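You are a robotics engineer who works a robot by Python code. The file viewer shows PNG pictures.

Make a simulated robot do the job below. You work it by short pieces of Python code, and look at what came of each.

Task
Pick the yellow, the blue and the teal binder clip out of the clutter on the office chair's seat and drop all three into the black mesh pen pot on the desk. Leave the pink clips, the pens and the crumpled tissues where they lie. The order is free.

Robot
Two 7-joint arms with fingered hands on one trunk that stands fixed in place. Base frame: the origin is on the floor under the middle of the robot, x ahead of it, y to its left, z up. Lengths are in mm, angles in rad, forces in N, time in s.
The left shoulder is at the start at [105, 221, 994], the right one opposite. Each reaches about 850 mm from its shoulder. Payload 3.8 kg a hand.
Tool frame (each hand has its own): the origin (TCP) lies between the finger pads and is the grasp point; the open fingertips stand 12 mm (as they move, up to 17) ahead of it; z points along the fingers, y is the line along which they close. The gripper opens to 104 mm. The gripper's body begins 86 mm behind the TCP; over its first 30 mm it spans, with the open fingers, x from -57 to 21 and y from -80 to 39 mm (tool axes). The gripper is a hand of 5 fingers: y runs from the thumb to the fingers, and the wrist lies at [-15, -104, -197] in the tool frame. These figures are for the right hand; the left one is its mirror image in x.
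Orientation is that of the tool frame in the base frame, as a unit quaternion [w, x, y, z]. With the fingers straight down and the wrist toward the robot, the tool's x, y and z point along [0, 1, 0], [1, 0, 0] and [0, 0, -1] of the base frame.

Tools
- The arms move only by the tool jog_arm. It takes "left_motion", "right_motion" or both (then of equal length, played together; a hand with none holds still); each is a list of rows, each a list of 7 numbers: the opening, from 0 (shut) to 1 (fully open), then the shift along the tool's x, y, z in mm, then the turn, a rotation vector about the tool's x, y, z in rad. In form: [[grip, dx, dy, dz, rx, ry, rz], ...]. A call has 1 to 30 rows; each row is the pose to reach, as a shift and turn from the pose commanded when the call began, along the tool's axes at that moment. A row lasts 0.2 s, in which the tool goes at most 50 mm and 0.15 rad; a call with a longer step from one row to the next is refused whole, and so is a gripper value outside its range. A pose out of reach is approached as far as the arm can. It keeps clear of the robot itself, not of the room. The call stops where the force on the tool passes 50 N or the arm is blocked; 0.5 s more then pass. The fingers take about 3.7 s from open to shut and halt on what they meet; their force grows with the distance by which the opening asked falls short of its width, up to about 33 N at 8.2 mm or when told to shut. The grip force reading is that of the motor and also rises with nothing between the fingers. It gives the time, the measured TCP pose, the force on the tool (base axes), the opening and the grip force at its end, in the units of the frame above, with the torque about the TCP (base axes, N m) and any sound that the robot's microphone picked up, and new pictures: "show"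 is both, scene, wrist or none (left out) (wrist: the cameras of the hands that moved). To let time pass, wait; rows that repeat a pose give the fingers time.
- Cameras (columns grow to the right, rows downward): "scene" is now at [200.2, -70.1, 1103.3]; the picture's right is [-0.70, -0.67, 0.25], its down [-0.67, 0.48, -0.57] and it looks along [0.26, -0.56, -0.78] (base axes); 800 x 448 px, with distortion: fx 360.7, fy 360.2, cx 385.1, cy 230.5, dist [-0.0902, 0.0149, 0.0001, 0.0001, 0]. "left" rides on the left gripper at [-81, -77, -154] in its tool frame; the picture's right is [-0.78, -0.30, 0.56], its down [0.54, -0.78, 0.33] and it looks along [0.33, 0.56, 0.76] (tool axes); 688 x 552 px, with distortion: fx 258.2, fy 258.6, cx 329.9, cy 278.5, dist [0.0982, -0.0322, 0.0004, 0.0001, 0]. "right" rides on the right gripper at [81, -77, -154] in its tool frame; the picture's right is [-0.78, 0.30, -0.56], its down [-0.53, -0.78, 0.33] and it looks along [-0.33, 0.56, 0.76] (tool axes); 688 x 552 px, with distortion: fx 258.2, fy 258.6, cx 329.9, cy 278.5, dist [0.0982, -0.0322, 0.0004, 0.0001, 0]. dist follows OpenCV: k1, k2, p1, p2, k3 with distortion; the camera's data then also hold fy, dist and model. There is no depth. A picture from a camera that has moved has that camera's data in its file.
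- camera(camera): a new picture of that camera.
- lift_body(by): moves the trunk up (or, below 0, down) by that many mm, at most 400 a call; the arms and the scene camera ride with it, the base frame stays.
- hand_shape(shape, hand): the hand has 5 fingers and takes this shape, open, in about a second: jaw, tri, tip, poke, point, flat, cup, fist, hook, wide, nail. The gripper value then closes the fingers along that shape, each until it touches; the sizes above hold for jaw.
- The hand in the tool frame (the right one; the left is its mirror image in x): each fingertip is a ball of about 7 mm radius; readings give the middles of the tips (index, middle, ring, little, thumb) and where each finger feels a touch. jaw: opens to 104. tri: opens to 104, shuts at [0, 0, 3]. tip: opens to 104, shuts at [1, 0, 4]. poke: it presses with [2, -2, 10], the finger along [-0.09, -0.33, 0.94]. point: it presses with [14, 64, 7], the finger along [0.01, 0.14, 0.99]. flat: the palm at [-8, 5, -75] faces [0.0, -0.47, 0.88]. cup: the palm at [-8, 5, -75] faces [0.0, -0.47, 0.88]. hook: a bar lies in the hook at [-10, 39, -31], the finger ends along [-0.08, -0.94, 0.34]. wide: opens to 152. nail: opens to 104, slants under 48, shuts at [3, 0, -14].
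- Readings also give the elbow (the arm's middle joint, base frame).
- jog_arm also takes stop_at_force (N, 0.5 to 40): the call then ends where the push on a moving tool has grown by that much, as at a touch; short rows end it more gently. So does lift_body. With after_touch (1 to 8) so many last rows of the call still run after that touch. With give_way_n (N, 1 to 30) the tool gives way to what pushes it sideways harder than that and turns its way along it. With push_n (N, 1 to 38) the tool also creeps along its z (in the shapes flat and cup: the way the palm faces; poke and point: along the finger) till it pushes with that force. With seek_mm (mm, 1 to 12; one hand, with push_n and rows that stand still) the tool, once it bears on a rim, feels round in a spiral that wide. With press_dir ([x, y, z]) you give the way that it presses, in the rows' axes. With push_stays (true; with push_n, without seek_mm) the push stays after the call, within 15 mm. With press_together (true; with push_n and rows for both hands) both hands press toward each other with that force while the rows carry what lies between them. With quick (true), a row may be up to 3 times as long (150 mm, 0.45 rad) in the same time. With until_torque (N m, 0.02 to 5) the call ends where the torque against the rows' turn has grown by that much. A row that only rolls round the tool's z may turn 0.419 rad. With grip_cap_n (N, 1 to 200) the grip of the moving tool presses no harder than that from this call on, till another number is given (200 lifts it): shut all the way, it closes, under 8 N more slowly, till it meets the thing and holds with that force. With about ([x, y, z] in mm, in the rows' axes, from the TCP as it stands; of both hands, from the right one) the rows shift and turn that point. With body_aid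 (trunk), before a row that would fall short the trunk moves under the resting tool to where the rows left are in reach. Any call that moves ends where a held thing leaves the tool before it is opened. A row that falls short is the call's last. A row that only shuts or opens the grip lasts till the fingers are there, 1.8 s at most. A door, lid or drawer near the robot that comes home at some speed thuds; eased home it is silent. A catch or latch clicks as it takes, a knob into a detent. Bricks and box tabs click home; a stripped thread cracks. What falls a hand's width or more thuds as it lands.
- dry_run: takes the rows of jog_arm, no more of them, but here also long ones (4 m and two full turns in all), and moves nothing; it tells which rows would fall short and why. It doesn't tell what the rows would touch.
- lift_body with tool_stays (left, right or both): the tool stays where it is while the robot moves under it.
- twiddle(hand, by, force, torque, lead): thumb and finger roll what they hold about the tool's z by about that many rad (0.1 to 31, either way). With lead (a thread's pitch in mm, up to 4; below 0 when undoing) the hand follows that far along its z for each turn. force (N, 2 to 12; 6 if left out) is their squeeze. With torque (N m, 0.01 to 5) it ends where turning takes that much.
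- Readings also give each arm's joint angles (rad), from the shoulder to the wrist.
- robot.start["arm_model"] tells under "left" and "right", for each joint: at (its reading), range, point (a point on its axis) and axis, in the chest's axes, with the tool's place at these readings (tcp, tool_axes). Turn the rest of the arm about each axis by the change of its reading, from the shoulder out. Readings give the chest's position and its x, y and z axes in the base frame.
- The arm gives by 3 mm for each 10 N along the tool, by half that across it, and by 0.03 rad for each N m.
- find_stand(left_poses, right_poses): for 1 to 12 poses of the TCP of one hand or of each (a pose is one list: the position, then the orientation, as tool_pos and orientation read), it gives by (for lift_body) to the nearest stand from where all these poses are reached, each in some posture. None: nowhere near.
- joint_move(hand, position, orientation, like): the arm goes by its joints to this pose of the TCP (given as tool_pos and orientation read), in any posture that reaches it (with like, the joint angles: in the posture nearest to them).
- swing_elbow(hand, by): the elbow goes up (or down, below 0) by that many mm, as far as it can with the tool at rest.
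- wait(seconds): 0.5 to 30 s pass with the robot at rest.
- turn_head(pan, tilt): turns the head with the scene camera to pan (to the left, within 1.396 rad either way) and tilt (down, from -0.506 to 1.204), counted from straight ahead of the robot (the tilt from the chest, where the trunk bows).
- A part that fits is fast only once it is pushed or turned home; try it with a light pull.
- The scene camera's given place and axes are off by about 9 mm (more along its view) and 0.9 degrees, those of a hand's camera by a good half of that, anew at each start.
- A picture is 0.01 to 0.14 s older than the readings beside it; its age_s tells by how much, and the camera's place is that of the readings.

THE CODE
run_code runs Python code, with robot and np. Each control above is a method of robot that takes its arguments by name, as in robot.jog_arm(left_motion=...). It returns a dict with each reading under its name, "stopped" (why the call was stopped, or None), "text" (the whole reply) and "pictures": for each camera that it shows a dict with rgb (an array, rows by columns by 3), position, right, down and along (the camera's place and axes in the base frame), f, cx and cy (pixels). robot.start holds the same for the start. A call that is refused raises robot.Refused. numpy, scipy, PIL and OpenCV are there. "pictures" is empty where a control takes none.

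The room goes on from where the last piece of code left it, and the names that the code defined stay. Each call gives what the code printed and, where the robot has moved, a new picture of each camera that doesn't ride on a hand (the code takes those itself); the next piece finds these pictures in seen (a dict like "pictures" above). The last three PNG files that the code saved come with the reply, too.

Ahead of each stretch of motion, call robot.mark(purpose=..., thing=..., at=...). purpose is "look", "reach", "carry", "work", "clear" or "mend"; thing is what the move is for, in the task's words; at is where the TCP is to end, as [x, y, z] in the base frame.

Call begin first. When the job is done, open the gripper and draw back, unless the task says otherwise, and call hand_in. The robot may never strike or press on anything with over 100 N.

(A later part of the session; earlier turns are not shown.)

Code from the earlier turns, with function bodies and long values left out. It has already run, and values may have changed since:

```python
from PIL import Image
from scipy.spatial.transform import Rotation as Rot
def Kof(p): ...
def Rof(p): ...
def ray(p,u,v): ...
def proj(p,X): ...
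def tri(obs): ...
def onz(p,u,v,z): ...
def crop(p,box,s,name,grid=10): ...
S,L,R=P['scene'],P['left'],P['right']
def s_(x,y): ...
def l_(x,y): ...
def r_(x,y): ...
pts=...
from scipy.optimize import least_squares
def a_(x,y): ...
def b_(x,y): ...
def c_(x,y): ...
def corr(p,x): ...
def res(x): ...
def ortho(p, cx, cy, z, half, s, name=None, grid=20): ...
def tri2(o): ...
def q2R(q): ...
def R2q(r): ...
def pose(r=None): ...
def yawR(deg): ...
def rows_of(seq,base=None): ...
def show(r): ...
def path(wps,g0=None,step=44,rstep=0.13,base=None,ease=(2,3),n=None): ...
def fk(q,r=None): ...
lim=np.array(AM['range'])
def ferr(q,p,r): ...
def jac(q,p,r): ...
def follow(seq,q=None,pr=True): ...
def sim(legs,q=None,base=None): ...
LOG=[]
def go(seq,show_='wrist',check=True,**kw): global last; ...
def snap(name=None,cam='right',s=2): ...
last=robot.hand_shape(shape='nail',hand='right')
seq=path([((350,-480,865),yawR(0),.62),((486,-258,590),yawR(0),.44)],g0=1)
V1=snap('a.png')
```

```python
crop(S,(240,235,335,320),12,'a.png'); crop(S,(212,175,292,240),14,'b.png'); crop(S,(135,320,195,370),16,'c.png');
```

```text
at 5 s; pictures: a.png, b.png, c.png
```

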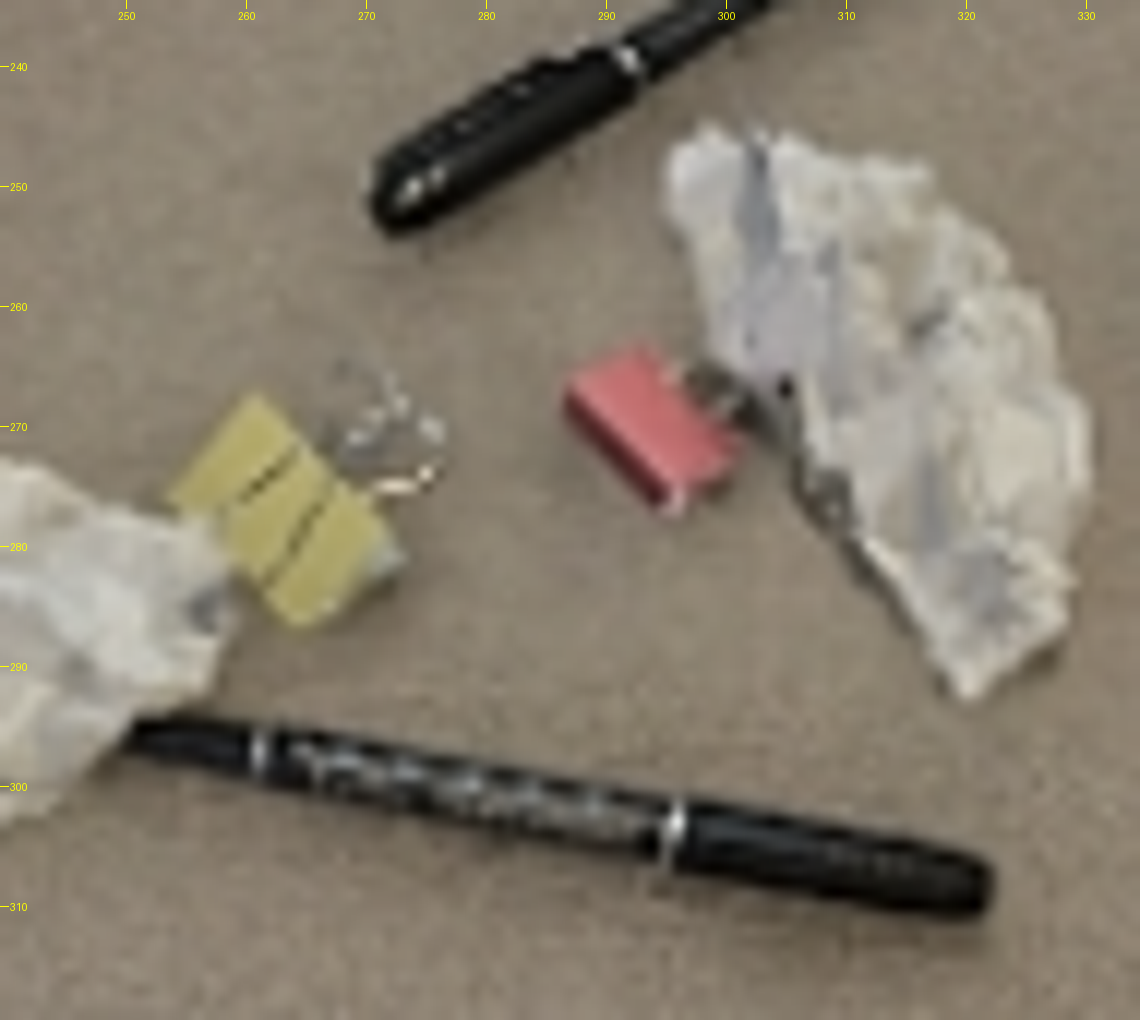

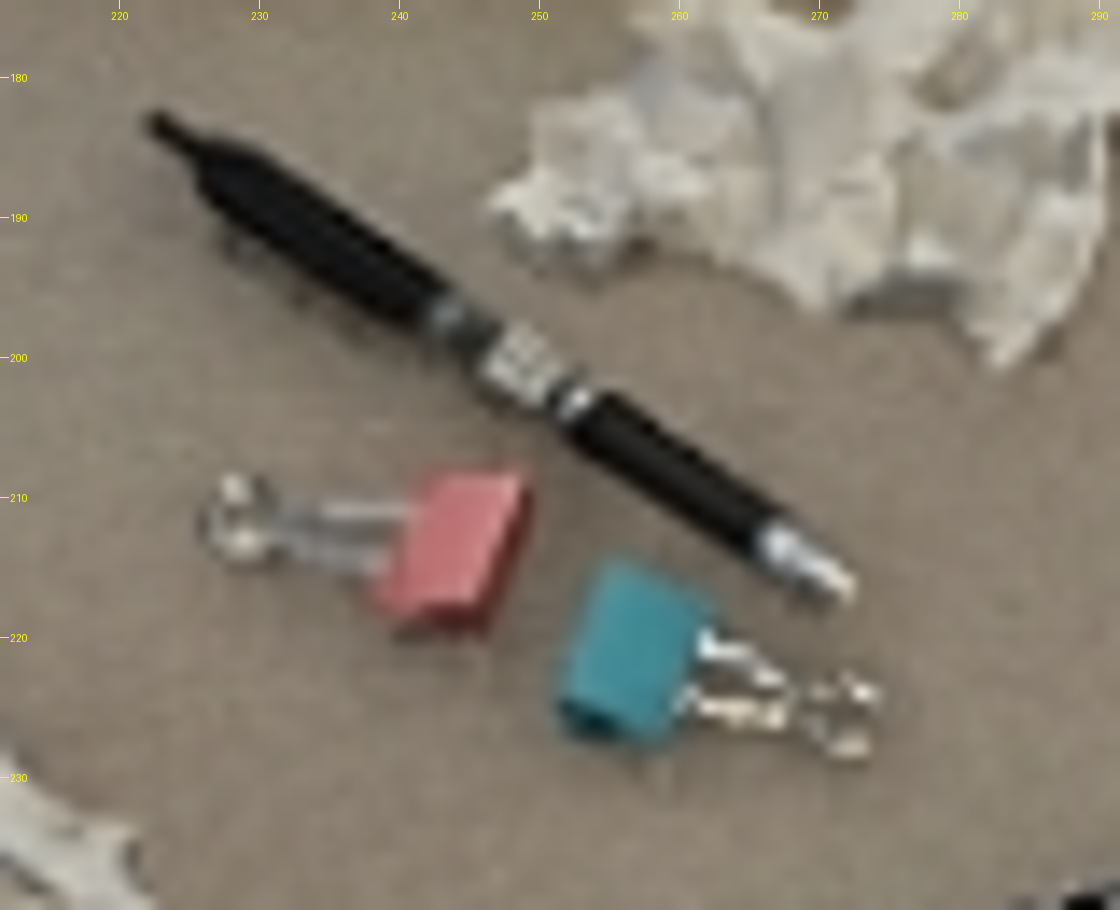

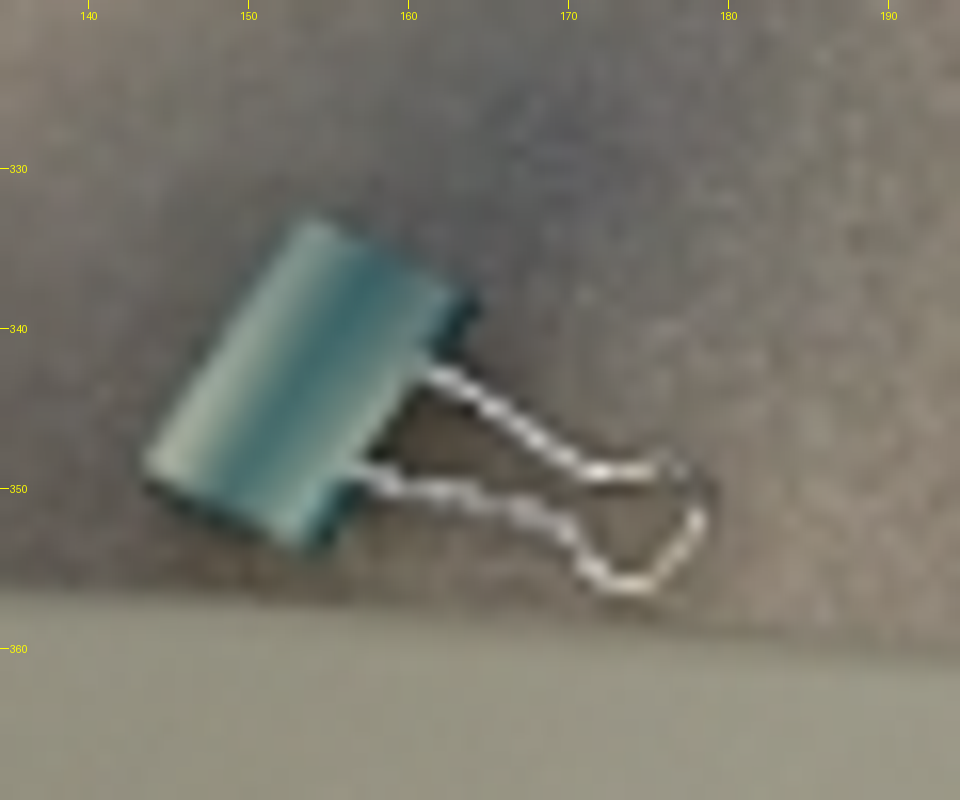

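```python
VIEWS={'S':(S,'s'),'L':(L,'l'),'R':(R,'r'),'V1':(V1,'r')}
nm={id(S):'S',id(L):'L',id(R):'R'}
OBS={k:[(nm[id(p)],u,v,0.6 if k not in('deskc','potbot','potrim') else 1.2) for p,u,v in o] for k,o in pts.items()}
def add(k,view,box,s,x,y,sg=.6): OBS.setdefault(k,[]).append((view,box[0]+x/s-.5,box[1]+y/s-.5,sg))
A=((215,300),8);B=((300,215),10);C=((5,185),10);F=((0,0),2)
SA=((240,235),12);SB=((212,175),14);SC=((135,320),16);RC=((70,200),6)
add('yellow','V1',*A,440,378,1); add('teal','V1',*C,440,355,1.5); add('blue','V1',*B,450,788,1.2); add('pink1','V1',*B,455,582,1.2); add('pink2','V1',*A,700,712,1.2)
add('pen1end','V1',*F,500,1003,2); add('pen2a','V1',*A,787,302,1.5); add('pen3a','V1',*B,650,176); add('pen3b','V1',*B,595,965); add('corner','V1',*F,928,359)
add('pen1ring','V1',*F,485,877,1); add('pen4lab','V1',*F,505,494,1)
add('y_bf','V1',*A,558,278);add('y_bf','S',*SA,255,390);add('y_bf','R',*RC,716,492,1)
add('y_bn','V1',*A,467,518);add('y_bn','S',*SA,385,517);add('y_bn','R',*RC,673,570,1)
add('y_lf','V1',*A,412,238);add('y_lf','S',*SA,167,497)
add('y_ln','V1',*A,313,470);add('y_ln','S',*SA,295,630);add('y_ln','R',*RC,630,553,1)
add('p2_bn','V1',*A,645,790);add('p2_bn','S',*SA,675,487)
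add('p2_bf','V1',*A,712,595);add('p2_bf','S',*SA,568,385)
add('ring1b','V1',*A,146,525,1);add('ring1b','S',*SA,260,750)
add('ring2','V1',*A,1047,440,1);add('ring2','S',*SA,628,60)
add('t_bn','V1',*C,185,195);add('t_bn','S',*SC,143,465);add('t_bn','R',*RC,95,190,1)
add('t_bf','V1',*C,715,288);add('t_bf','S',*SC,310,215);add('t_bf','R',*RC,199,206,1)
add('t_ln','V1',*C,152,440);add('t_ln','S',*SC,313,552)
add('t_lf','V1',*C,692,518);add('t_lf','S',*SC,480,303)
add('t_w1','V1',*C,315,465);add('t_w1','S',*SC,352,472)
add('t_w2','V1',*C,537,495);add('t_w2','S',*SC,428,368)
add('t_loop','V1',*C,345,872,1);add('t_loop','S',*SC,690,540);add('t_loop','R',*RC,130,323,1)
add('b_bn','V1',*B,385,735);add('b_bn','S',*SB,558,690)
add('b_ln','V1',*B,385,858);add('b_ln','S',*SB,660,745)
add('b_lf','V1',*B,527,835);add('b_lf','S',*SB,715,608)
add('b_loop','V1',*B,500,1045,1);add('b_loop','S',*SB,872,722,1)
add('p1_bn','V1',*B,420,628);add('p1_bn','S',*SB,472,603)
TIPS=[('V1',4,334.5,361,1.5),('V1',0,357.5,285,1.5)]
FIX=[]
def tool_from_cam(p):
    Rt=p['tool'][1]; return p['position']-Rt.apply(CAMOFF)
CAMOFF=np.array([81,-77,-154.])
def BA(pr=True):
    global CV,XP,XM
    ks=[k for k in OBS if len(OBS[k])>1]; vs=list(VIEWS); mi={'s':0,'l':1,'r':2}; n0=18+6*len(vs)
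    def cams(x): return {v:corr(corr(VIEWS[v][0],x[18+6*i:24+6*i]),x[6*mi[VIEWS[v][1]]:6*mi[VIEWS[v][1]]+6]) for i,v in enumerate(vs)}
    byv={v:np.array([(i,u,w,sg) for i,k in enumerate(ks) for vv,u,w,sg in OBS[k] if vv==v]) for v in vs}
    def rs(x):
        cs=cams(x); X=x[n0:].reshape(-1,3); r=[]
        for v in vs:
            o=byv[v]
            if len(o): r.append(((proj(cs[v],X[o[:,0].astype(int)])-o[:,1:3])/o[:,3:4]).ravel())
        for v,fi,u,w,sg in TIPS:
            p=VIEWS[v][0]; Xt=tool_from_cam(p)+p['tool'][1].apply(p['tips'][fi])
            r.append((proj(corr(p,x[12:18]),Xt)[0]-[u,w])/sg)
        for k,ax,val,sg in FIX: r.append([(X[ks.index(k),ax]-val)/sg])
        r+= [x[:3]/[5,5,8],x[3:6]/.009,x[6:9]/3,x[9:12]/.006,x[12:15]/3,x[15:18]/.006]
        for i in range(len(vs)): r+=[x[18+6*i:21+6*i]/1.0,x[21+6*i:24+6*i]/.002]
        return np.concatenate(r)
    x0=np.concatenate([np.zeros(n0)]+[tri([(VIEWS[v][0],u,w) for v,u,w,sg in OBS[k]])[0] for k in ks])
    sol=least_squares(rs,x0,x_scale='jac',loss='soft_l1',f_scale=2,max_nfev=40); x=sol.x
    sd=np.sqrt(np.diag(np.linalg.inv(sol.jac.T@sol.jac)))
    CV=cams(x); XP={k:x[n0+3*i:n0+3*i+3] for i,k in enumerate(ks)}; XM=x[:18].reshape(3,6)
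    print('cost',sol.cost,len(sol.fun)-len(x)); print(XM[:,:3],np.degrees(XM[:,3:]))
    if pr:
        for i,k in enumerate(ks): print(k,XP[k],sd[n0+3*i:n0+3*i+3],[round(float(np.linalg.norm(proj(CV[v],XP[k])[0]-[u,w])),1) for v,u,w,sg in OBS[k]])
BA()
for fi in (0,4): 
    Xt=tool_from_cam(V1)+V1['tool'][1].apply(V1['tips'][fi]); print(proj(V1,Xt),proj(corr(V1,XM[2]),Xt))
ortho(CV['V1'],490,-256,XP['yellow'][2],80,6,'a.png',10);
```

```text
cost 22.06296539328489 102
[[-2.4  -4.13 10.55]
 [-0.85  1.95 -1.28]
 [-4.9   2.11 -1.33]] [[ 0.06  0.1  -0.57]
 [ 0.21  0.05 -0.25]
 [ 0.13 -0.15  0.42]]
teal [494.57 -50.2  472.92] [2.26 2.06 4.3 ] [0.1, 0.4, 0.5, 1.1]
yellow [ 485.62 -255.28  470.02] [2.15 2.06 4.48] [0.2, 0.4, 0.5, 0.4]
blue [ 597.34 -319.92  471.77] [2.71 2.28 4.4 ] [0.1, 0.4, 0.4, 0.3]
pink1 [ 628.69 -310.45  471.32] [2.9  2.28 4.46] [0.2, 0.3, 0.3, 0.1]
pink2 [ 464.08 -310.26  467.1 ] [2.04 2.2  4.16] [0.3, 0.3, 0.1, 0.4]
pen1end [ 369.3 -296.3  472.2] [1.81 2.19 4.  ] [0.6, 0.2, 0.7, 0.5]
pen2a [ 521.4  -301.32  467.18] [2.34 2.2  4.53] [0.5, 0.3, 0.2, 0.9]
pen2b [ 519.81 -435.91  470.48] [2.51 2.73 5.1 ] [0.4, 0.2, 0.3]
pen3a [ 724.37 -320.86  470.39] [3.2  2.36 3.99] [0.1, 0.3, 0.4, 0.5]
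pen3b [ 590.75 -353.31  468.05] [2.54 2.36 3.82] [0.3, 0.6, 0.6, 1.0]
corner [ 2334.59 -1186.3     45.63] [33.52 18.46 20.09] [0.1, 0.2, 0.2, 0.3]
deskc [ 631.79 -671.9   740.32] [7.78 9.19 8.09] [0.0, 0.0]
potrim [ 281.48 -716.88  831.9 ] [2.77 8.93 7.17] [0.6, 0.5]
potbot [ 281.23 -721.34  739.64] [2.91 9.03 8.39] [0.1, 0.1]
pen1ring [ 405.87 -267.32  472.22] [1.8  2.09 4.01] [0.5, 0.1, 0.7, 0.1]
pen4lab [ 580.38 -183.62  467.53] [2.83 1.93 4.77] [0.3, 0.5, 0.6, 0.1]
y_bf [ 502.17 -261.36  479.14] [2.79 2.54 6.08] [0.1, 0.3, 0.7]
y_bn [ 469.57 -263.09  480.32] [2.24 2.5  5.77] [0.3, 0.8, 2.0]
y_lf [ 504.85 -246.32  457.28] [ 4.83  3.68 12.29] [0.0, 0.1]
y_ln [ 470.3  -246.68  463.56] [2.29 2.33 5.9 ] [0.1, 0.5, 0.9]
p2_bn [ 452.28 -305.02  468.95] [2.14 3.15 5.93] [0.0, 0.1]
p2_bf [ 477.04 -303.37  470.85] [2.66 3.54 6.99] [0.2, 0.3]
ring1b [ 454.91 -228.95  471.21] [2.55 2.47 7.43] [0.4, 0.3]
ring2 [ 520.88 -349.53  470.5 ] [4.22 4.82 8.45] [0.5, 0.3]
t_bn [495.81 -34.12 475.23] [2.23 2.22 3.98] [0.1, 0.1, 0.5]
t_bf [509.59 -58.47 474.45] [2.36 2.17 4.27] [0.3, 0.4, 0.5]
t_ln [481.22 -41.57 466.96] [2.16 2.21 4.08] [0.0, 0.0]
t_lf [495.22 -66.2  465.15] [2.28 2.15 4.4 ] [0.2, 0.4]
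t_w1 [485.39 -48.57 466.4 ] [2.2  2.22 4.23] [0.3, 0.6]
t_w2 [490.74 -59.22 467.08] [2.23 2.16 4.25] [0.0, 0.1]
t_loop [460.42 -69.44 463.7 ] [2.12 2.11 4.34] [0.1, 0.1, 0.2]
b_bn [ 597.54 -307.04  473.63] [ 8.19  5.71 11.97] [0.1, 0.1]
b_ln [ 579.72 -312.21  475.54] [ 7.23  5.63 11.33] [0.0, 0.0]
b_lf [ 596.85 -333.2   474.01] [6.51 5.29 9.48] [0.2, 0.3]
b_loop [ 567.22 -339.85  472.26] [ 8.22  7.84 13.78] [0.0, 0.0]
p1_bn [ 618.01 -307.26  471.9 ] [ 8.32  5.38 11.3 ] [0.2, 0.3]
[[351.37 287.23]] [[357.   283.96]]
[[327.62 367.02]] [[334.31 362.1 ]]
at 5 s; pictures: a.png
```

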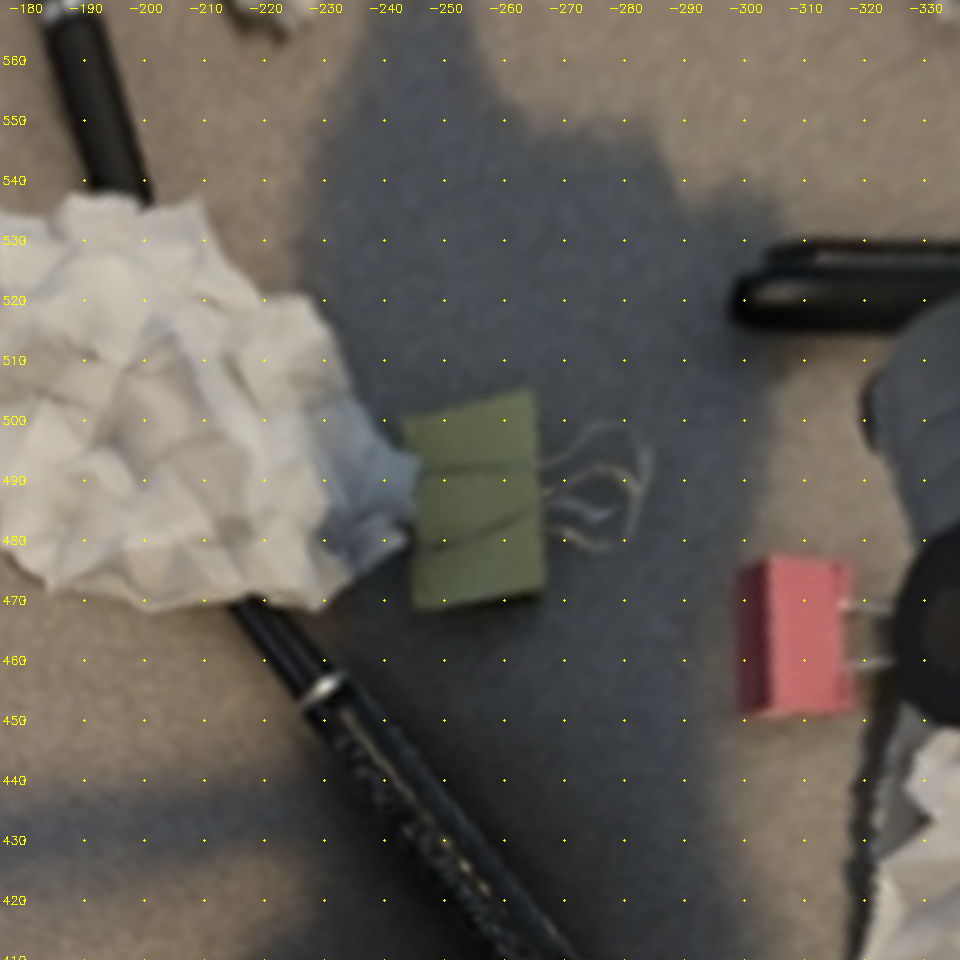

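```python
CMD=[np.array([487.7,-256.0,591.1]),yawR(0),.44]
def mv(wps,show_='none',check=True,step=44,rstep=.13,ease=(2,3),seq=None,**kw):
    global last,CMD
    base=(CMD[0],CMD[1])
    seq=seq or path(wps,g0=CMD[2],base=base,step=step,rstep=rstep,ease=ease); rows=rows_of(seq,base)
    if check:
        d=robot.dry_run(right_motion=rows)['text']
        if not d.startswith('every row'): raise RuntimeError('NOT RUN: '+d)
    r=robot.jog_arm(right_motion=rows,show=show_,**kw); last=r; LOG.append(r)
    print(len(rows),'rows; stopped:',r['stopped']); print('\n'.join(l for l in r['text'].split('\n') if not l.startswith(('left_','trunk','chest','head'))))
    CMD=[np.array(seq[-1][0],float),seq[-1][1],seq[-1][2]]
    if r['stopped'] or 'push_n' in kw: CMD[0]=pose()[0]
    return r
robot.mark(purpose='reach',thing='yellow binder clip',at=[486,-260,456])
mv([((486.3,-260,484),yawR(2.5),.44)],step=36,ease=(1,2))
V2=snap('a.png'); print(tool_from_cam(V2)); crop(V2,(250,260,400,420),7,'b.png');
```

```text
5 rows; stopped: None
time_s: 6.4
right_tool_pos: [486.2, -261.3, 483.5]
right_orientation: [0.001, 0.691, 0.723, -0.002]
right_force: [-0.4, -1.1, -0.4]
right_torque: [-0.02, -0.01, -0.02]
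right_finger_gap: 45.8
right_finger_force: 0.0
right_shape: nail
right_fingertips: [[0.8, 29.8, -14.2], [-8.0, -3.9, -48.4], [-25.1, -7.4, -54.6], [-36.9, -7.9, -61.8], [0.6, -31.0, -15.0]]
right_joint angles: [0.138, 0.674, -0.319, 1.841, 0.241, -0.824, 0.522]
right_elbow: [87.1, -396.4, 759.1]
right joints allow a turn about the tool's z of: [1.222, -3.491]
[ 486.88 -259.69  484.93]
at 6 s; pictures: scene, a.png, b.png
```

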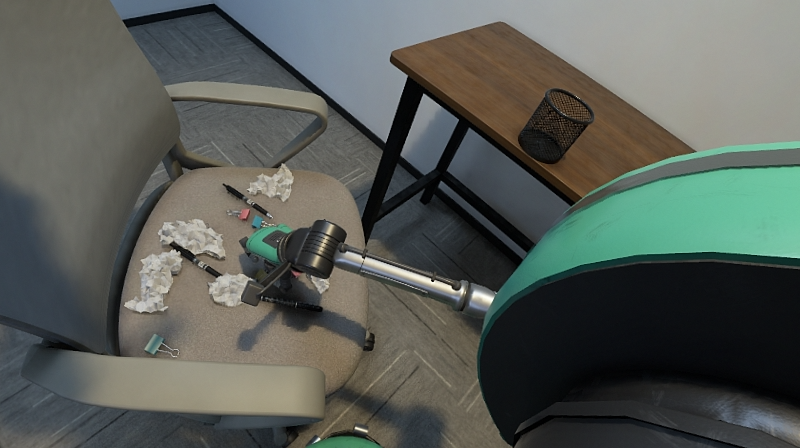

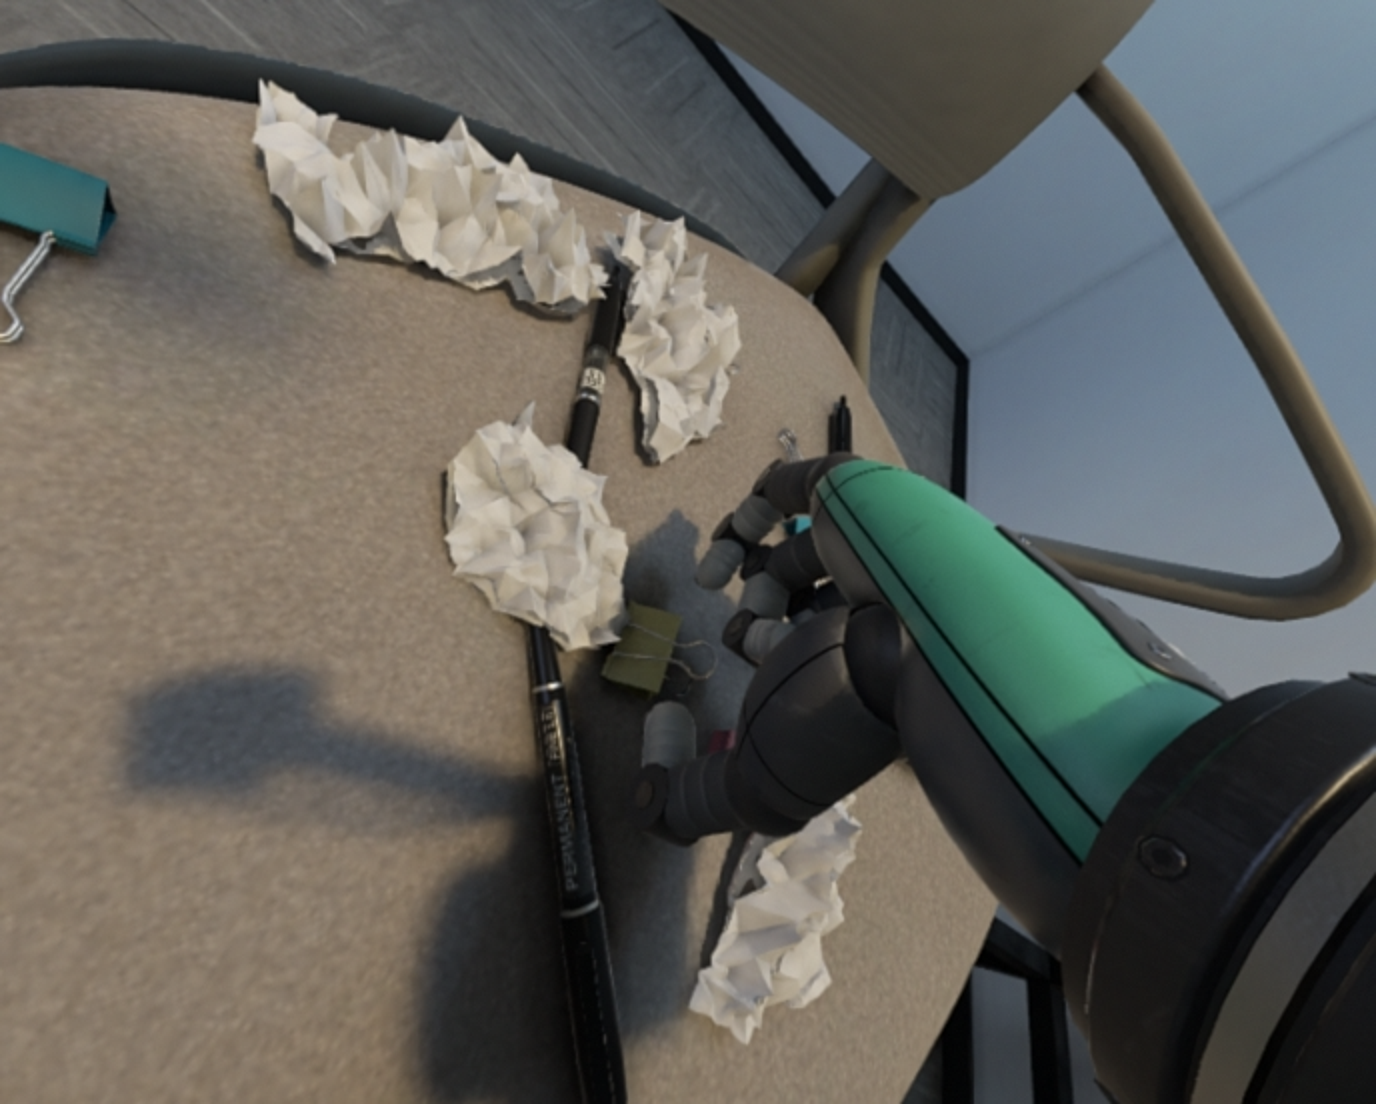

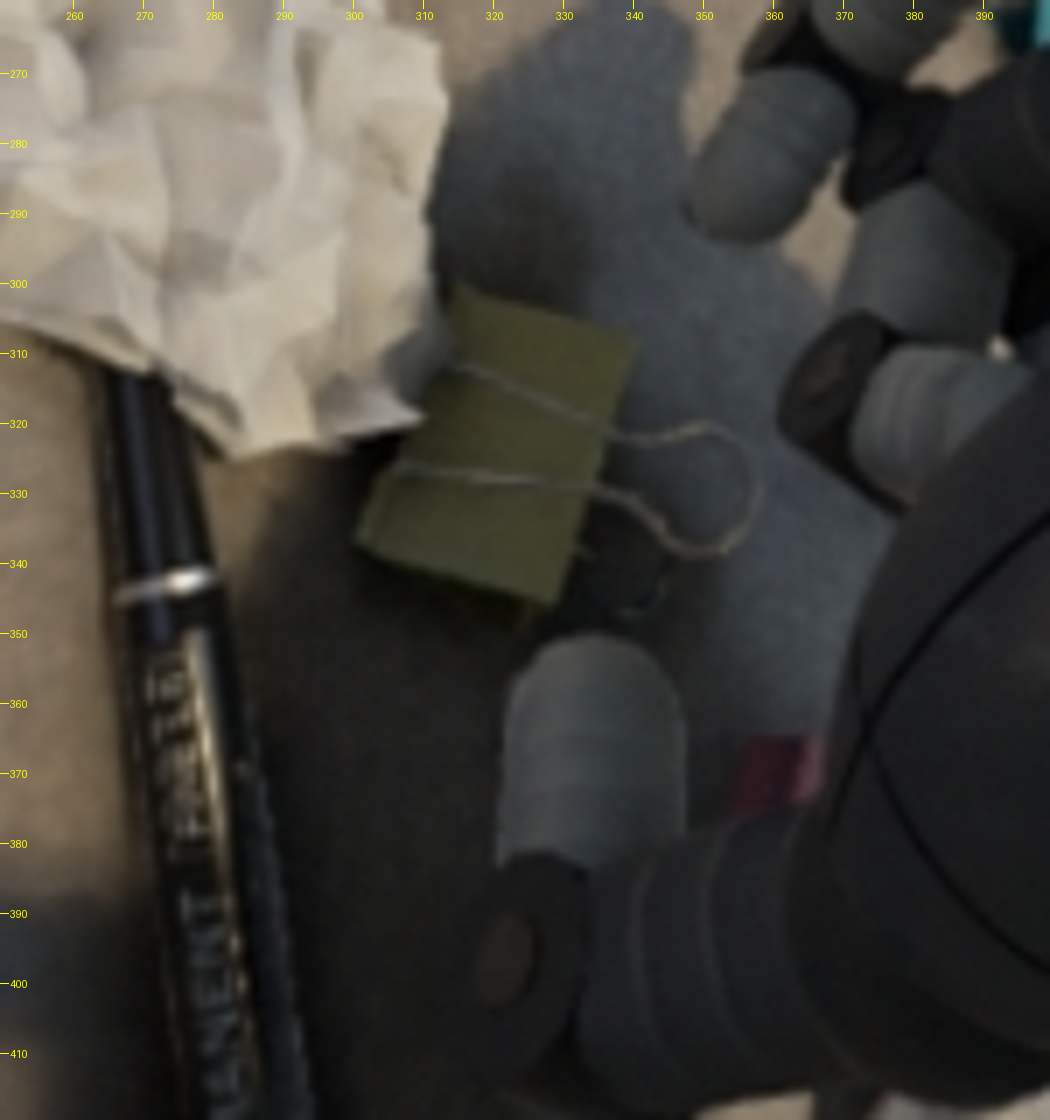

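```python
VIEWS['V2']=(V2,'r'); D=((250,260),7)
add('y_bf','V2',*D,641,338);add('y_bn','V2',*D,553,606);add('y_lf','V2',*D,455,283);add('y_ln','V2',*D,354,540)
add('ring1b','V2',*D,167,585,1.5);add('pen1ring','V2',*F,580,909,2);add('pen4lab','V2',*F,593,378,1.5);add('pen3a','V2',*F,843,397);add('corner','V2',*F,970,360)
add('t_bf','V2',*F,108,183,1);add('t_lf','V2',*F,96,253,1);add('t_w2','V2',*F,50,237,1)
add('y_loop','V2',*D,755,495,1);add('y_loop','V1',*A,637,412,1);add('y_loop','S',*SA,425,415,1)
add('tis1','V2',*F,262,79,1);add('tis1','V1',*F,254,315,1);add('tis1','S',(100,140),4,95,660,1)
add('tis2','V2',*F,333,263,1);add('tis2','V1',*F,306,446,1);add('tis2','S',(100,140),4,273,670,1)
add('tis3','V2',*F,533,402,1);add('tis3','V1',*F,449,532,1)
add('tis4','V2',*F,462,116,1);add('tis4','V1',*F,396,325,1)
BA(False)
for k in ['y_bf','y_bn','y_lf','y_ln','y_loop','t_bn','t_bf','t_ln','t_lf','t_loop','pen3b','ring1b','potrim','potbot','corner']: print(k,XP[k],[round(float(np.linalg.norm(proj(CV[v],XP[k])[0]-[u,w])),1) for v,u,w,sg in OBS[k]])
def intool(p,u,v,xt):
    c=corr(p,XM[2]); o,d=ray(c,u,v); Rt=p['tool'][1]; o=Rt.inv().apply(o-tool_from_cam(p)); d=Rt.inv().apply(d); return o+d*(xt-o[0])/d[0]
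print('mid DIP',intool(V2,367,313,-1),'idx DIP',intool(V2,360,264,9),'idx PIP',intool(V2,382,238,11),'thumb IP',intool(V2,321.5,396.5,10))
print('y bottom back',onz(CV['V2'],323.5,349.5,XP['y_ln'][2]-1))
print('cam corr',CV['V2']['position']-corr(V2,XM[2])['position'])
```

```text
cost 35.38084003082896 137
[[-2.75 -4.4  11.18]
 [-0.86  2.24 -1.22]
 [-4.94  2.21 -1.38]] [[ 0.03  0.12 -0.6 ]
 [ 0.18  0.06 -0.23]
 [ 0.09 -0.18  0.39]]
y_bf [ 502.11 -261.47  480.45] [0.4, 0.1, 0.8, 0.3]
y_bn [ 470.25 -263.37  479.81] [0.2, 1.1, 1.8, 0.1]
y_lf [ 502.29 -244.26  466.23] [0.2, 0.3, 0.1]
y_ln [ 470.47 -246.3   465.62] [0.2, 0.4, 1.0, 0.1]
y_loop [ 488.15 -275.83  489.5 ] [0.6, 0.6, 4.8]
t_bn [496.   -34.57 476.77] [0.1, 0.1, 0.5]
t_bf [509.92 -58.79 475.73] [0.2, 0.4, 0.5, 0.3]
t_ln [481.45 -42.01 468.55] [0.0, 0.0]
t_lf [495.1  -66.91 467.97] [0.1, 0.5, 0.3]
t_loop [460.71 -69.79 465.31] [0.1, 0.1, 0.1]
pen3b [ 590.92 -353.08  469.16] [0.3, 0.6, 0.6, 1.0]
ring1b [ 455.42 -229.07  471.02] [0.5, 0.3, 0.7]
potrim [ 281.91 -716.89  831.66] [0.8, 0.6]
potbot [ 281.72 -721.14  739.56] [0.2, 0.2]
corner [ 2336.71 -1187.21    46.33] [0.2, 0.2, 0.1, 0.3, 0.1]
mid DIP [ -1.    -0.22 -32.98] idx DIP [  9.    38.38 -23.65] idx PIP [ 11.    50.25 -44.82] thumb IP [ 10.   -54.69 -27.65]
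y bottom back [ 472.35 -268.54  464.62]
cam corr [-0.34  0.13 -0.52]
at 6 s; pictures: none, as the robot has not moved
```

```python
def curve(va,pa,vb,pb):
    pb=np.array(pb,float); t=np.linspace(0,len(pb)-1,300); pbb=np.stack([np.interp(t,np.arange(len(pb)),pb[:,i]) for i in (0,1)],1); out=[]
    for u,v in pa:
        c=[tri([(CV[va],u,v),(CV[vb],a,b)]) for a,b in pbb]; i=np.argmin([e[1][0] for e in c]); out.append(np.append(c[i][0],c[i][1][0]))
    return np.array(out)
f3=lambda L_,ox=0:[(ox+x/3-.5,y/3-.5) for x,y in L_]
Sin=f3([(105,1030),(250,1055),(375,1068),(500,1078),(625,1086),(750,1092),(850,1096),(920,1098),(968,1115)])
Rin=f3([(85,472),(92,540),(96,600),(120,720),(160,880),(197,1000),(207,1050)])
Lin=f3([(395,1170),(430,1180),(560,1243),(700,1310),(850,1385),(990,1450),(1015,1465)],270)
print(curve('S',Sin,'R',Rin)); print(curve('S',Sin,'L',Lin))
print('mid phalanx',intool(V2,381,297,-9))
Sn=robot.camera(camera='scene')['pictures']['scene']; Ln=robot.camera(camera='left')['pictures']['left']
crop(Sn,(215,195,375,325),7,'a.png'); crop(Ln,(480,290,688,480),6,'b.png');
Rt=yawR(3.5)*Rot.from_rotvec([0,np.radians(-23),0]); print(Rt.as_matrix())
T=np.array([486.3,-257.7,471.5])-Rt.apply([.8,-.5,-14.5]); print(T,T+Rt.apply(CAMOFF),T+Rt.apply([-15,-104,-197]))
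```

```text
[[ 507.46   43.88  628.79    0.12]
 [ 466.13    8.05  626.72    0.05]
 [ 430.37  -25.19  630.24    0.14]
 [ 396.97  -58.4   631.31    0.1 ]
 [ 364.4   -92.23  630.18    0.38]
 [ 331.09 -127.44  627.87    0.1 ]
 [ 304.57 -157.06  622.77    0.23]
 [ 285.07 -178.96  618.52    0.06]
 [ 268.55 -193.07  602.15    0.48]]
[[ 500.24   41.02  640.29    0.04]
 [ 471.3    10.    617.59    0.29]
 [ 437.2   -23.71  616.12    0.14]
 [ 403.21  -58.03  615.44    0.24]
 [ 369.02  -92.92  615.11    0.1 ]
 [ 333.38 -128.34  618.9     0.1 ]
 [ 304.75 -157.14  621.28    0.24]
 [ 284.62 -177.93  622.37    0.23]
 [ 267.03 -191.18  610.61    0.04]]
mid phalanx [ -9.    17.22 -32.82]
[[-0.06  1.    0.02]
 [ 0.92  0.06 -0.39]
 [-0.39  0.   -0.92]]
[ 487.19 -264.06  458.47] [ 402.11 -134.28  568.57] [ 379.53 -207.36  645.67]
at 6 s; pictures: a.png, b.png
```

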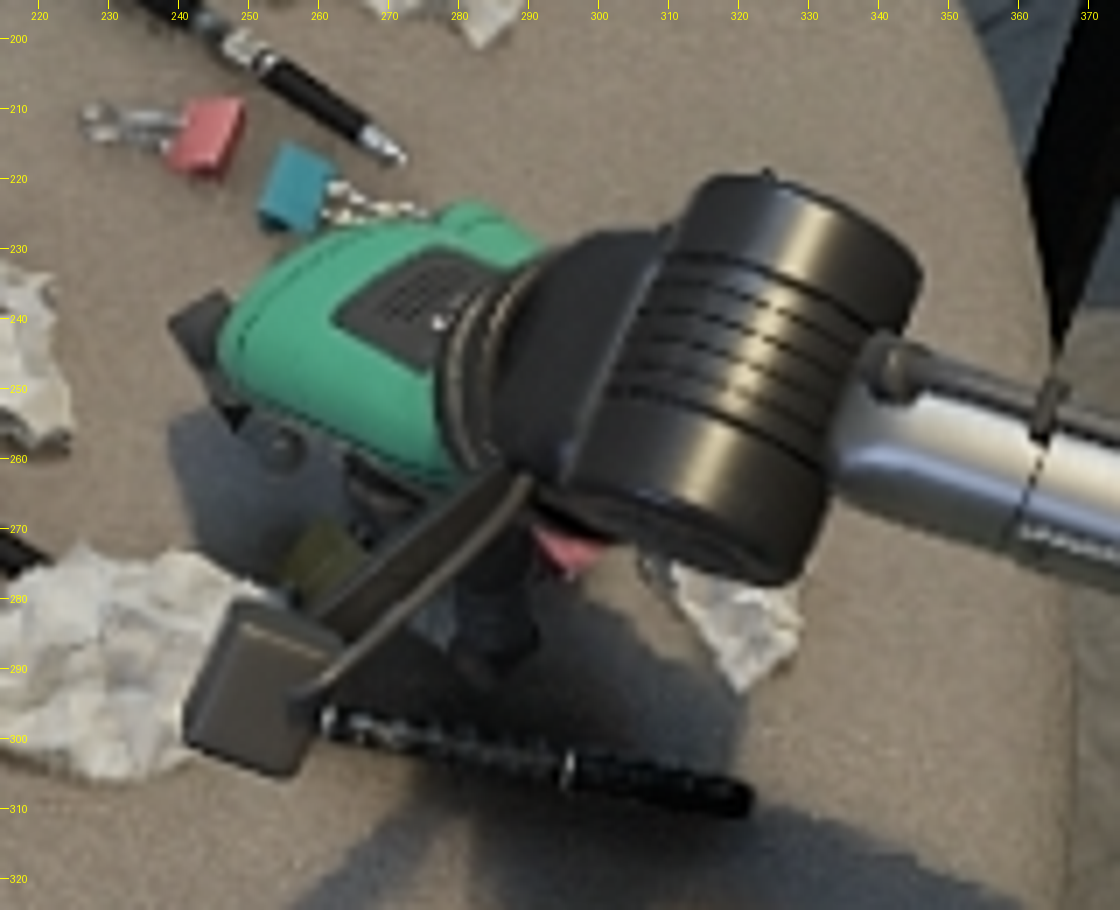

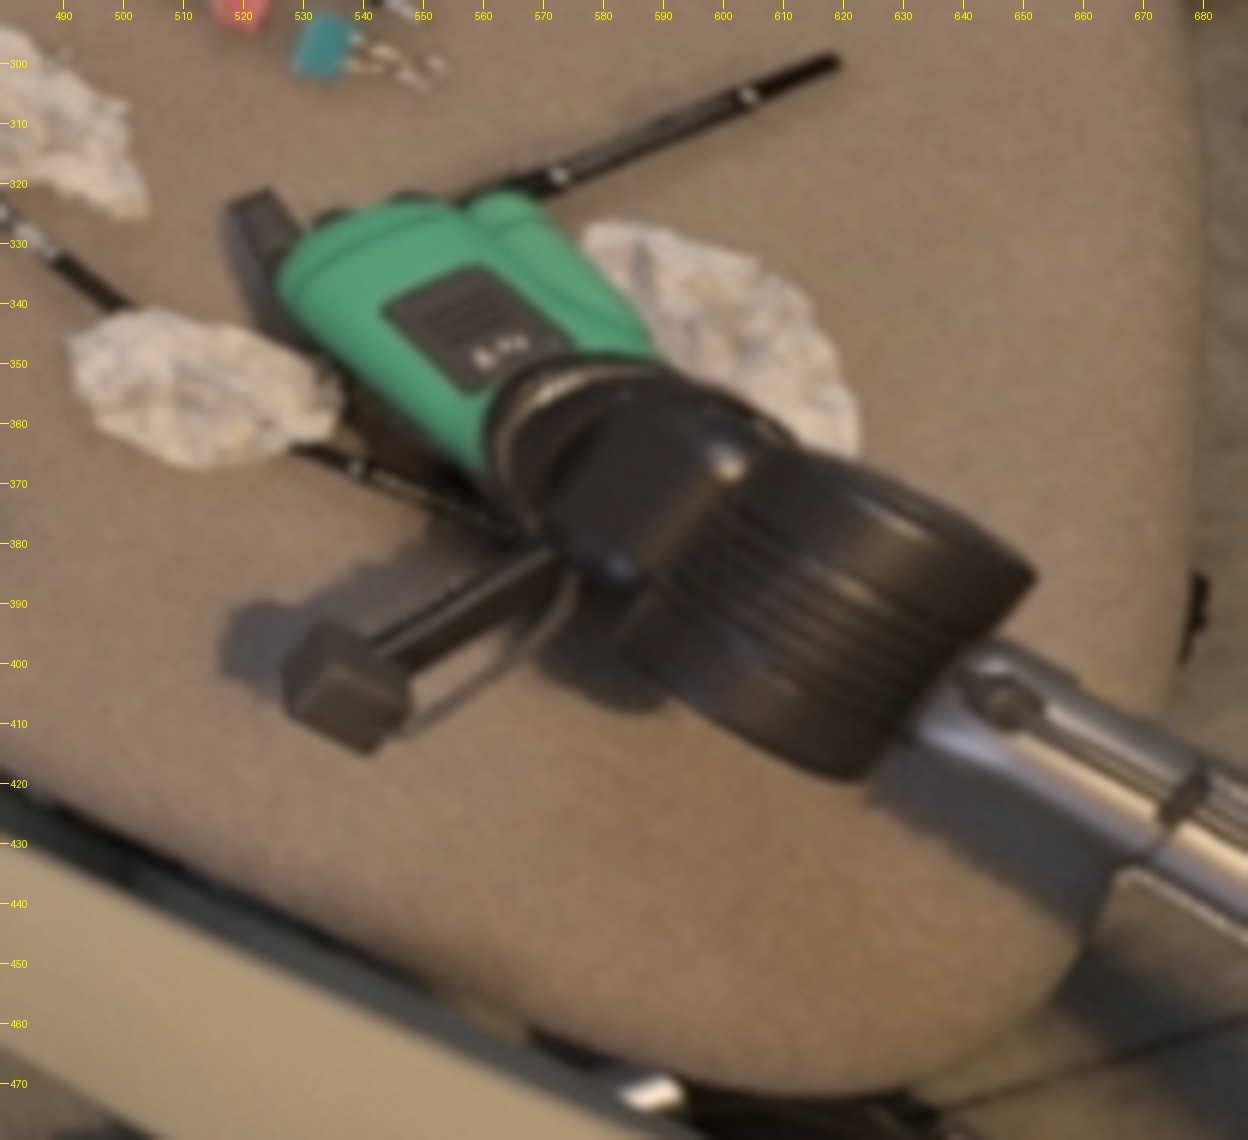

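```python
TIPC=np.array([.8,-.5,-14.5])
def at(c,Rt): return np.array(c,float)-Rt.apply(TIPC)
def RY(yaw,ty=0,tx=0): return yawR(yaw)*Rot.from_rotvec([0,np.radians(ty),0])*Rot.from_rotvec([np.radians(tx),0,0])
seq=[(at((486.2,y,z),RY(3.5,t)),RY(3.5,t),.44) for y,z,t in [(-258.8,495,-4),(-258.4,491,-10),(-258,487,-16),(-257.8,483,-21),(-257.8,479,-23),(-257.8,476,-23),(-257.8,473.5,-23),(-257.8,471.5,-23),(-257.8,469.5,-23),(-257.8,467.5,-23),(-257.8,465.5,-23)]]
mv(None,seq=seq,stop_at_force=3)
V3=snap('a.png'); print(tool_from_cam(V3),tool_from_cam(V3)+pose()[1].apply(TIPC)); crop(V3,(280,250,420,410),7,'b.png');
```

```text
11 rows; stopped: stopped in row 9 (right hand): the force on the tool changed by as much as was asked; the commanded pose now lies on the row's line, as far along as the tool got
time_s: 8.8
right_tool_pos: [488.0, -263.7, 459.8]
right_orientation: [0.146, 0.671, 0.714, -0.137]
right_force: [0.2, -0.2, 0.6]
right_torque: [0.0, -0.03, -0.01]
right_finger_gap: 45.5
right_finger_force: 0.1
right_shape: nail
right_fingertips: [[0.8, 29.8, -14.2], [-8.0, -3.9, -48.4], [-25.1, -7.4, -54.6], [-36.9, -7.9, -61.8], [0.6, -31.0, -15.0]]
right_touch: [[4.3, 26.8, -5.5], -, -, -, -]
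right_joint angles: [0.208, 0.517, -0.475, 1.761, -0.307, -1.014, 0.578]
right_elbow: [95.3, -354.6, 732.8]
right joints allow a turn about the tool's z of: [1.047, -3.84]
stopped in row 9 (right hand): the force on the tool changed by as much as was asked; the commanded pose now lies on the row's line, as far along as the tool got
[ 487.56 -263.08  461.34] [ 486.66 -256.7   474.37]
at 9 s; pictures: scene, a.png, b.png
```

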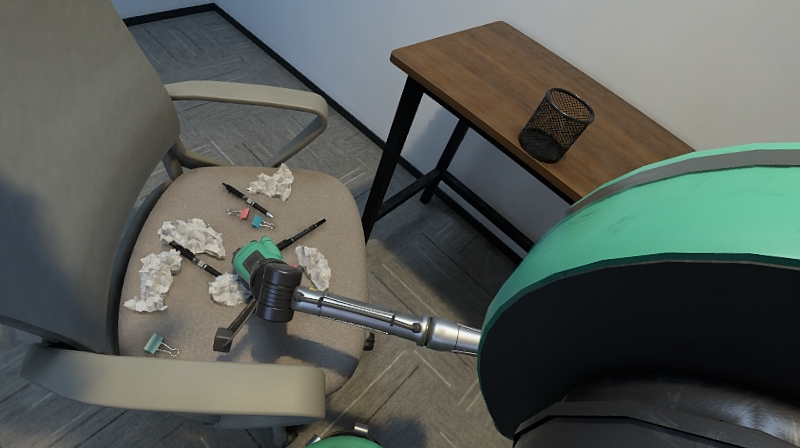

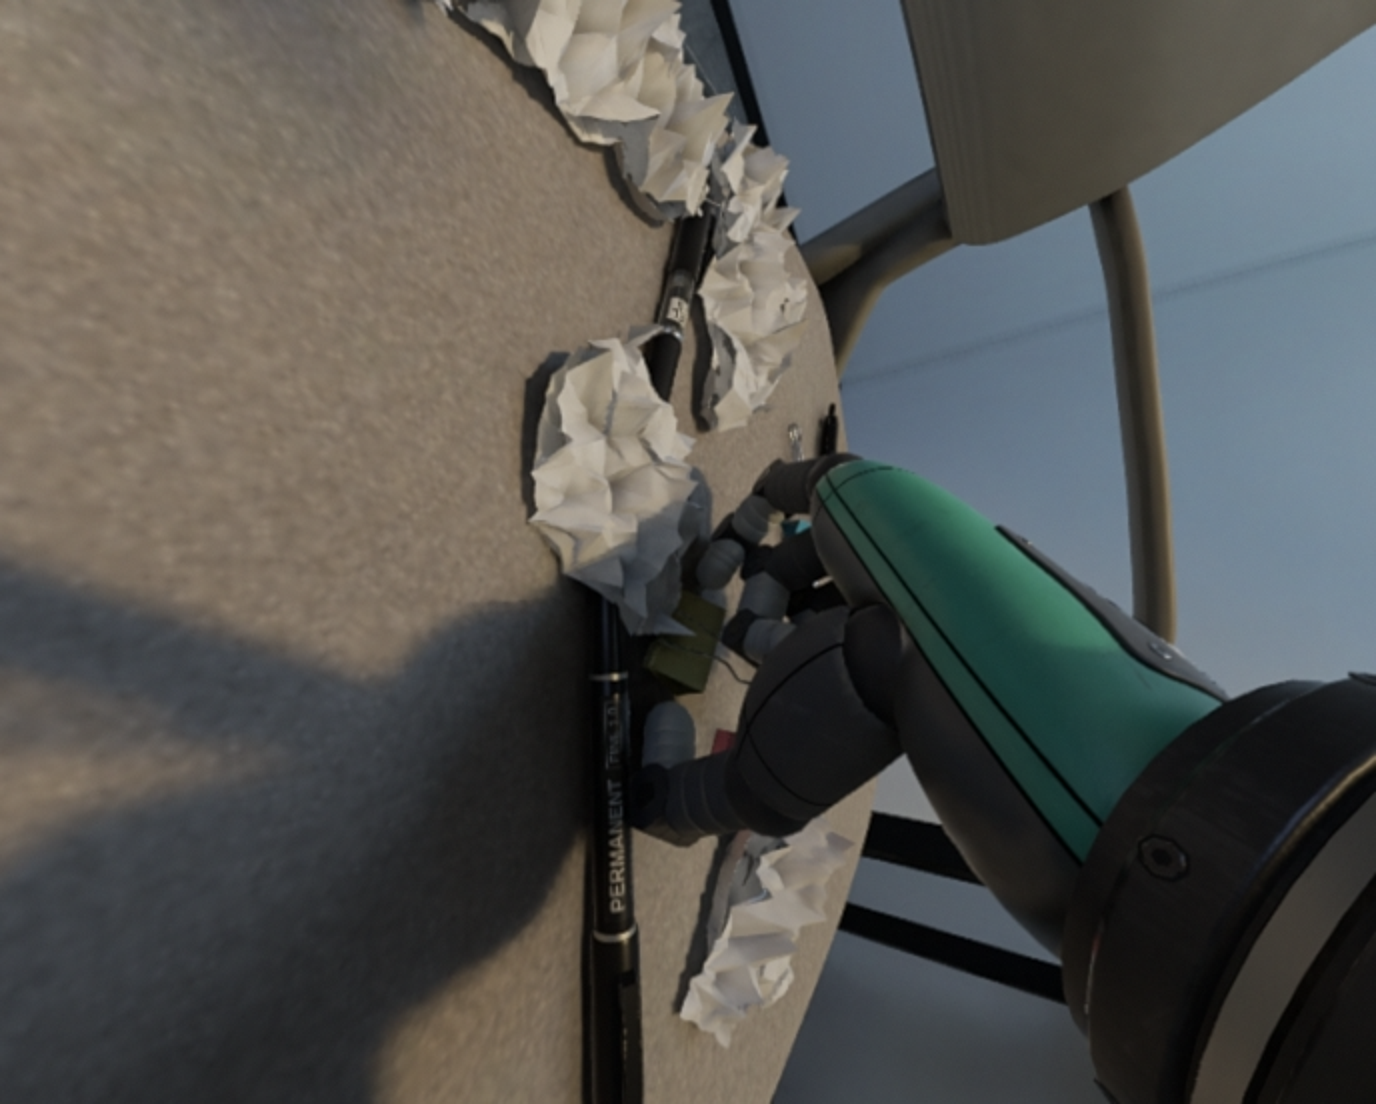

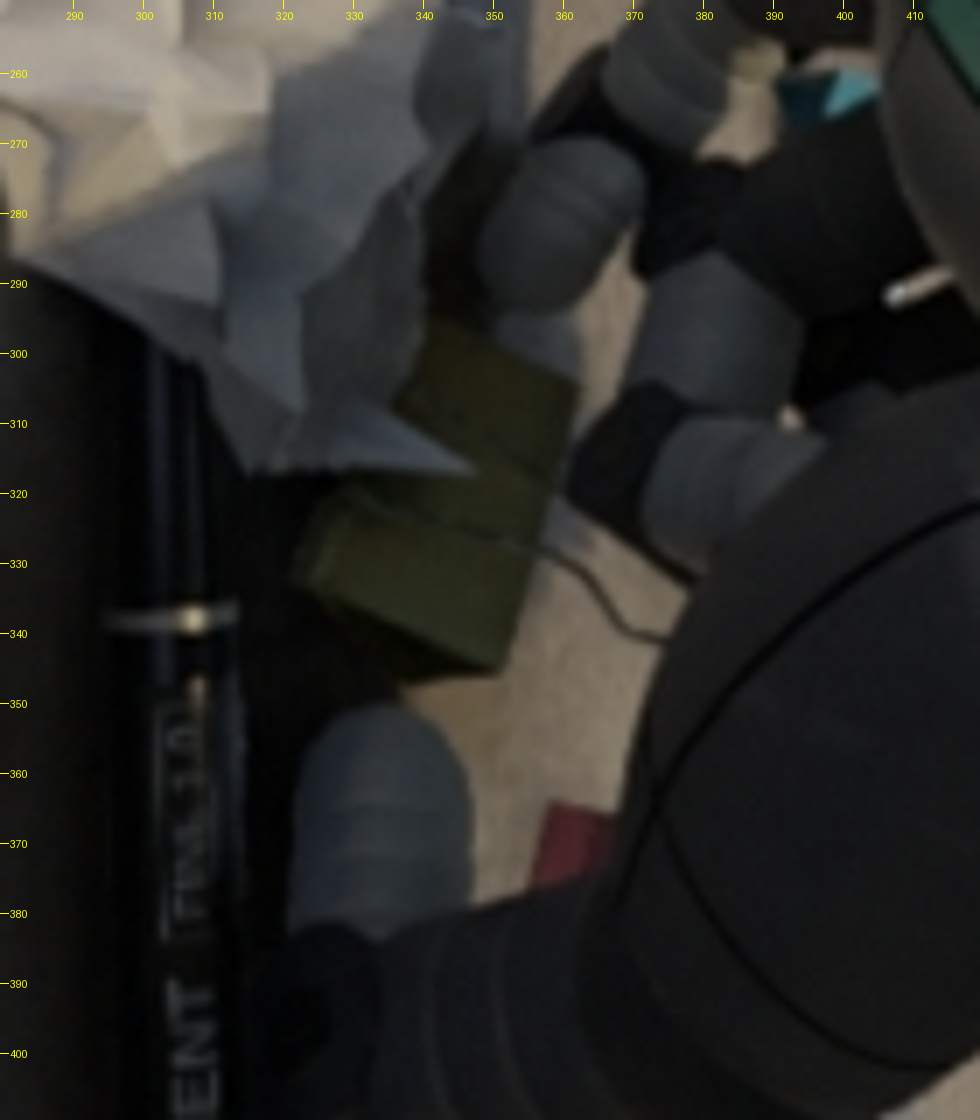

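```python
def shut(cap=5,push=2.5,n=2):
    global last,CMD
    dn=CMD[1].inv().apply([0,0,-1.])
    r=robot.jog_arm(right_motion=[[0,0,0,0,0,0,0]]*n,grip_cap_n=cap,push_n=push,press_dir=[float(v) for v in dn]); last=r; LOG.append(r)
    print(r['stopped']); print('\n'.join(l for l in r['text'].split('\n') if not l.startswith(('left_','trunk','chest','head')))); CMD[2]=0
CMD[0]=at((486.2,-257.8,473.5),RY(3.5,-23))
shut()
V4=snap(); print(tool_from_cam(V4),tool_from_cam(V4)+pose()[1].apply(TIPC))
def bright(p,g=.6):
    q=dict(p); q['rgb']=(255*(p['rgb']/255.)**g).astype('u1'); return q
crop(bright(V4),(280,250,420,410),7,'b.png');
```

```text
None
time_s: 10.5
right_tool_pos: [487.7, -263.6, 460.0]
right_orientation: [0.146, 0.671, 0.714, -0.137]
right_force: [-0.6, -0.1, 2.5]
right_mean force: [0.03, -0.24, 1.99]
right_torque: [0.0, -0.03, 0.0]
right_finger_gap: 27.0
right_finger_force: 4.9
right_shape: nail
right_fingertips: [[1.2, 19.2, -14.7], [-8.0, -4.2, -53.1], [-24.5, -7.0, -59.8], [-36.0, -7.4, -65.5], [1.7, -22.5, -15.3]]
right_touch: [[3.0, 14.5, -10.5], -, -, -, [2.4, -17.4, -13.1]]
right_joint angles: [0.206, 0.518, -0.475, 1.761, -0.305, -1.014, 0.576]
right_elbow: [95.3, -354.6, 732.8]
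right joints allow a turn about the tool's z of: [1.047, -3.84]
[ 487.16 -263.08  461.64] [ 486.26 -256.7   474.67]
at 10 s; pictures: scene, b.png
```

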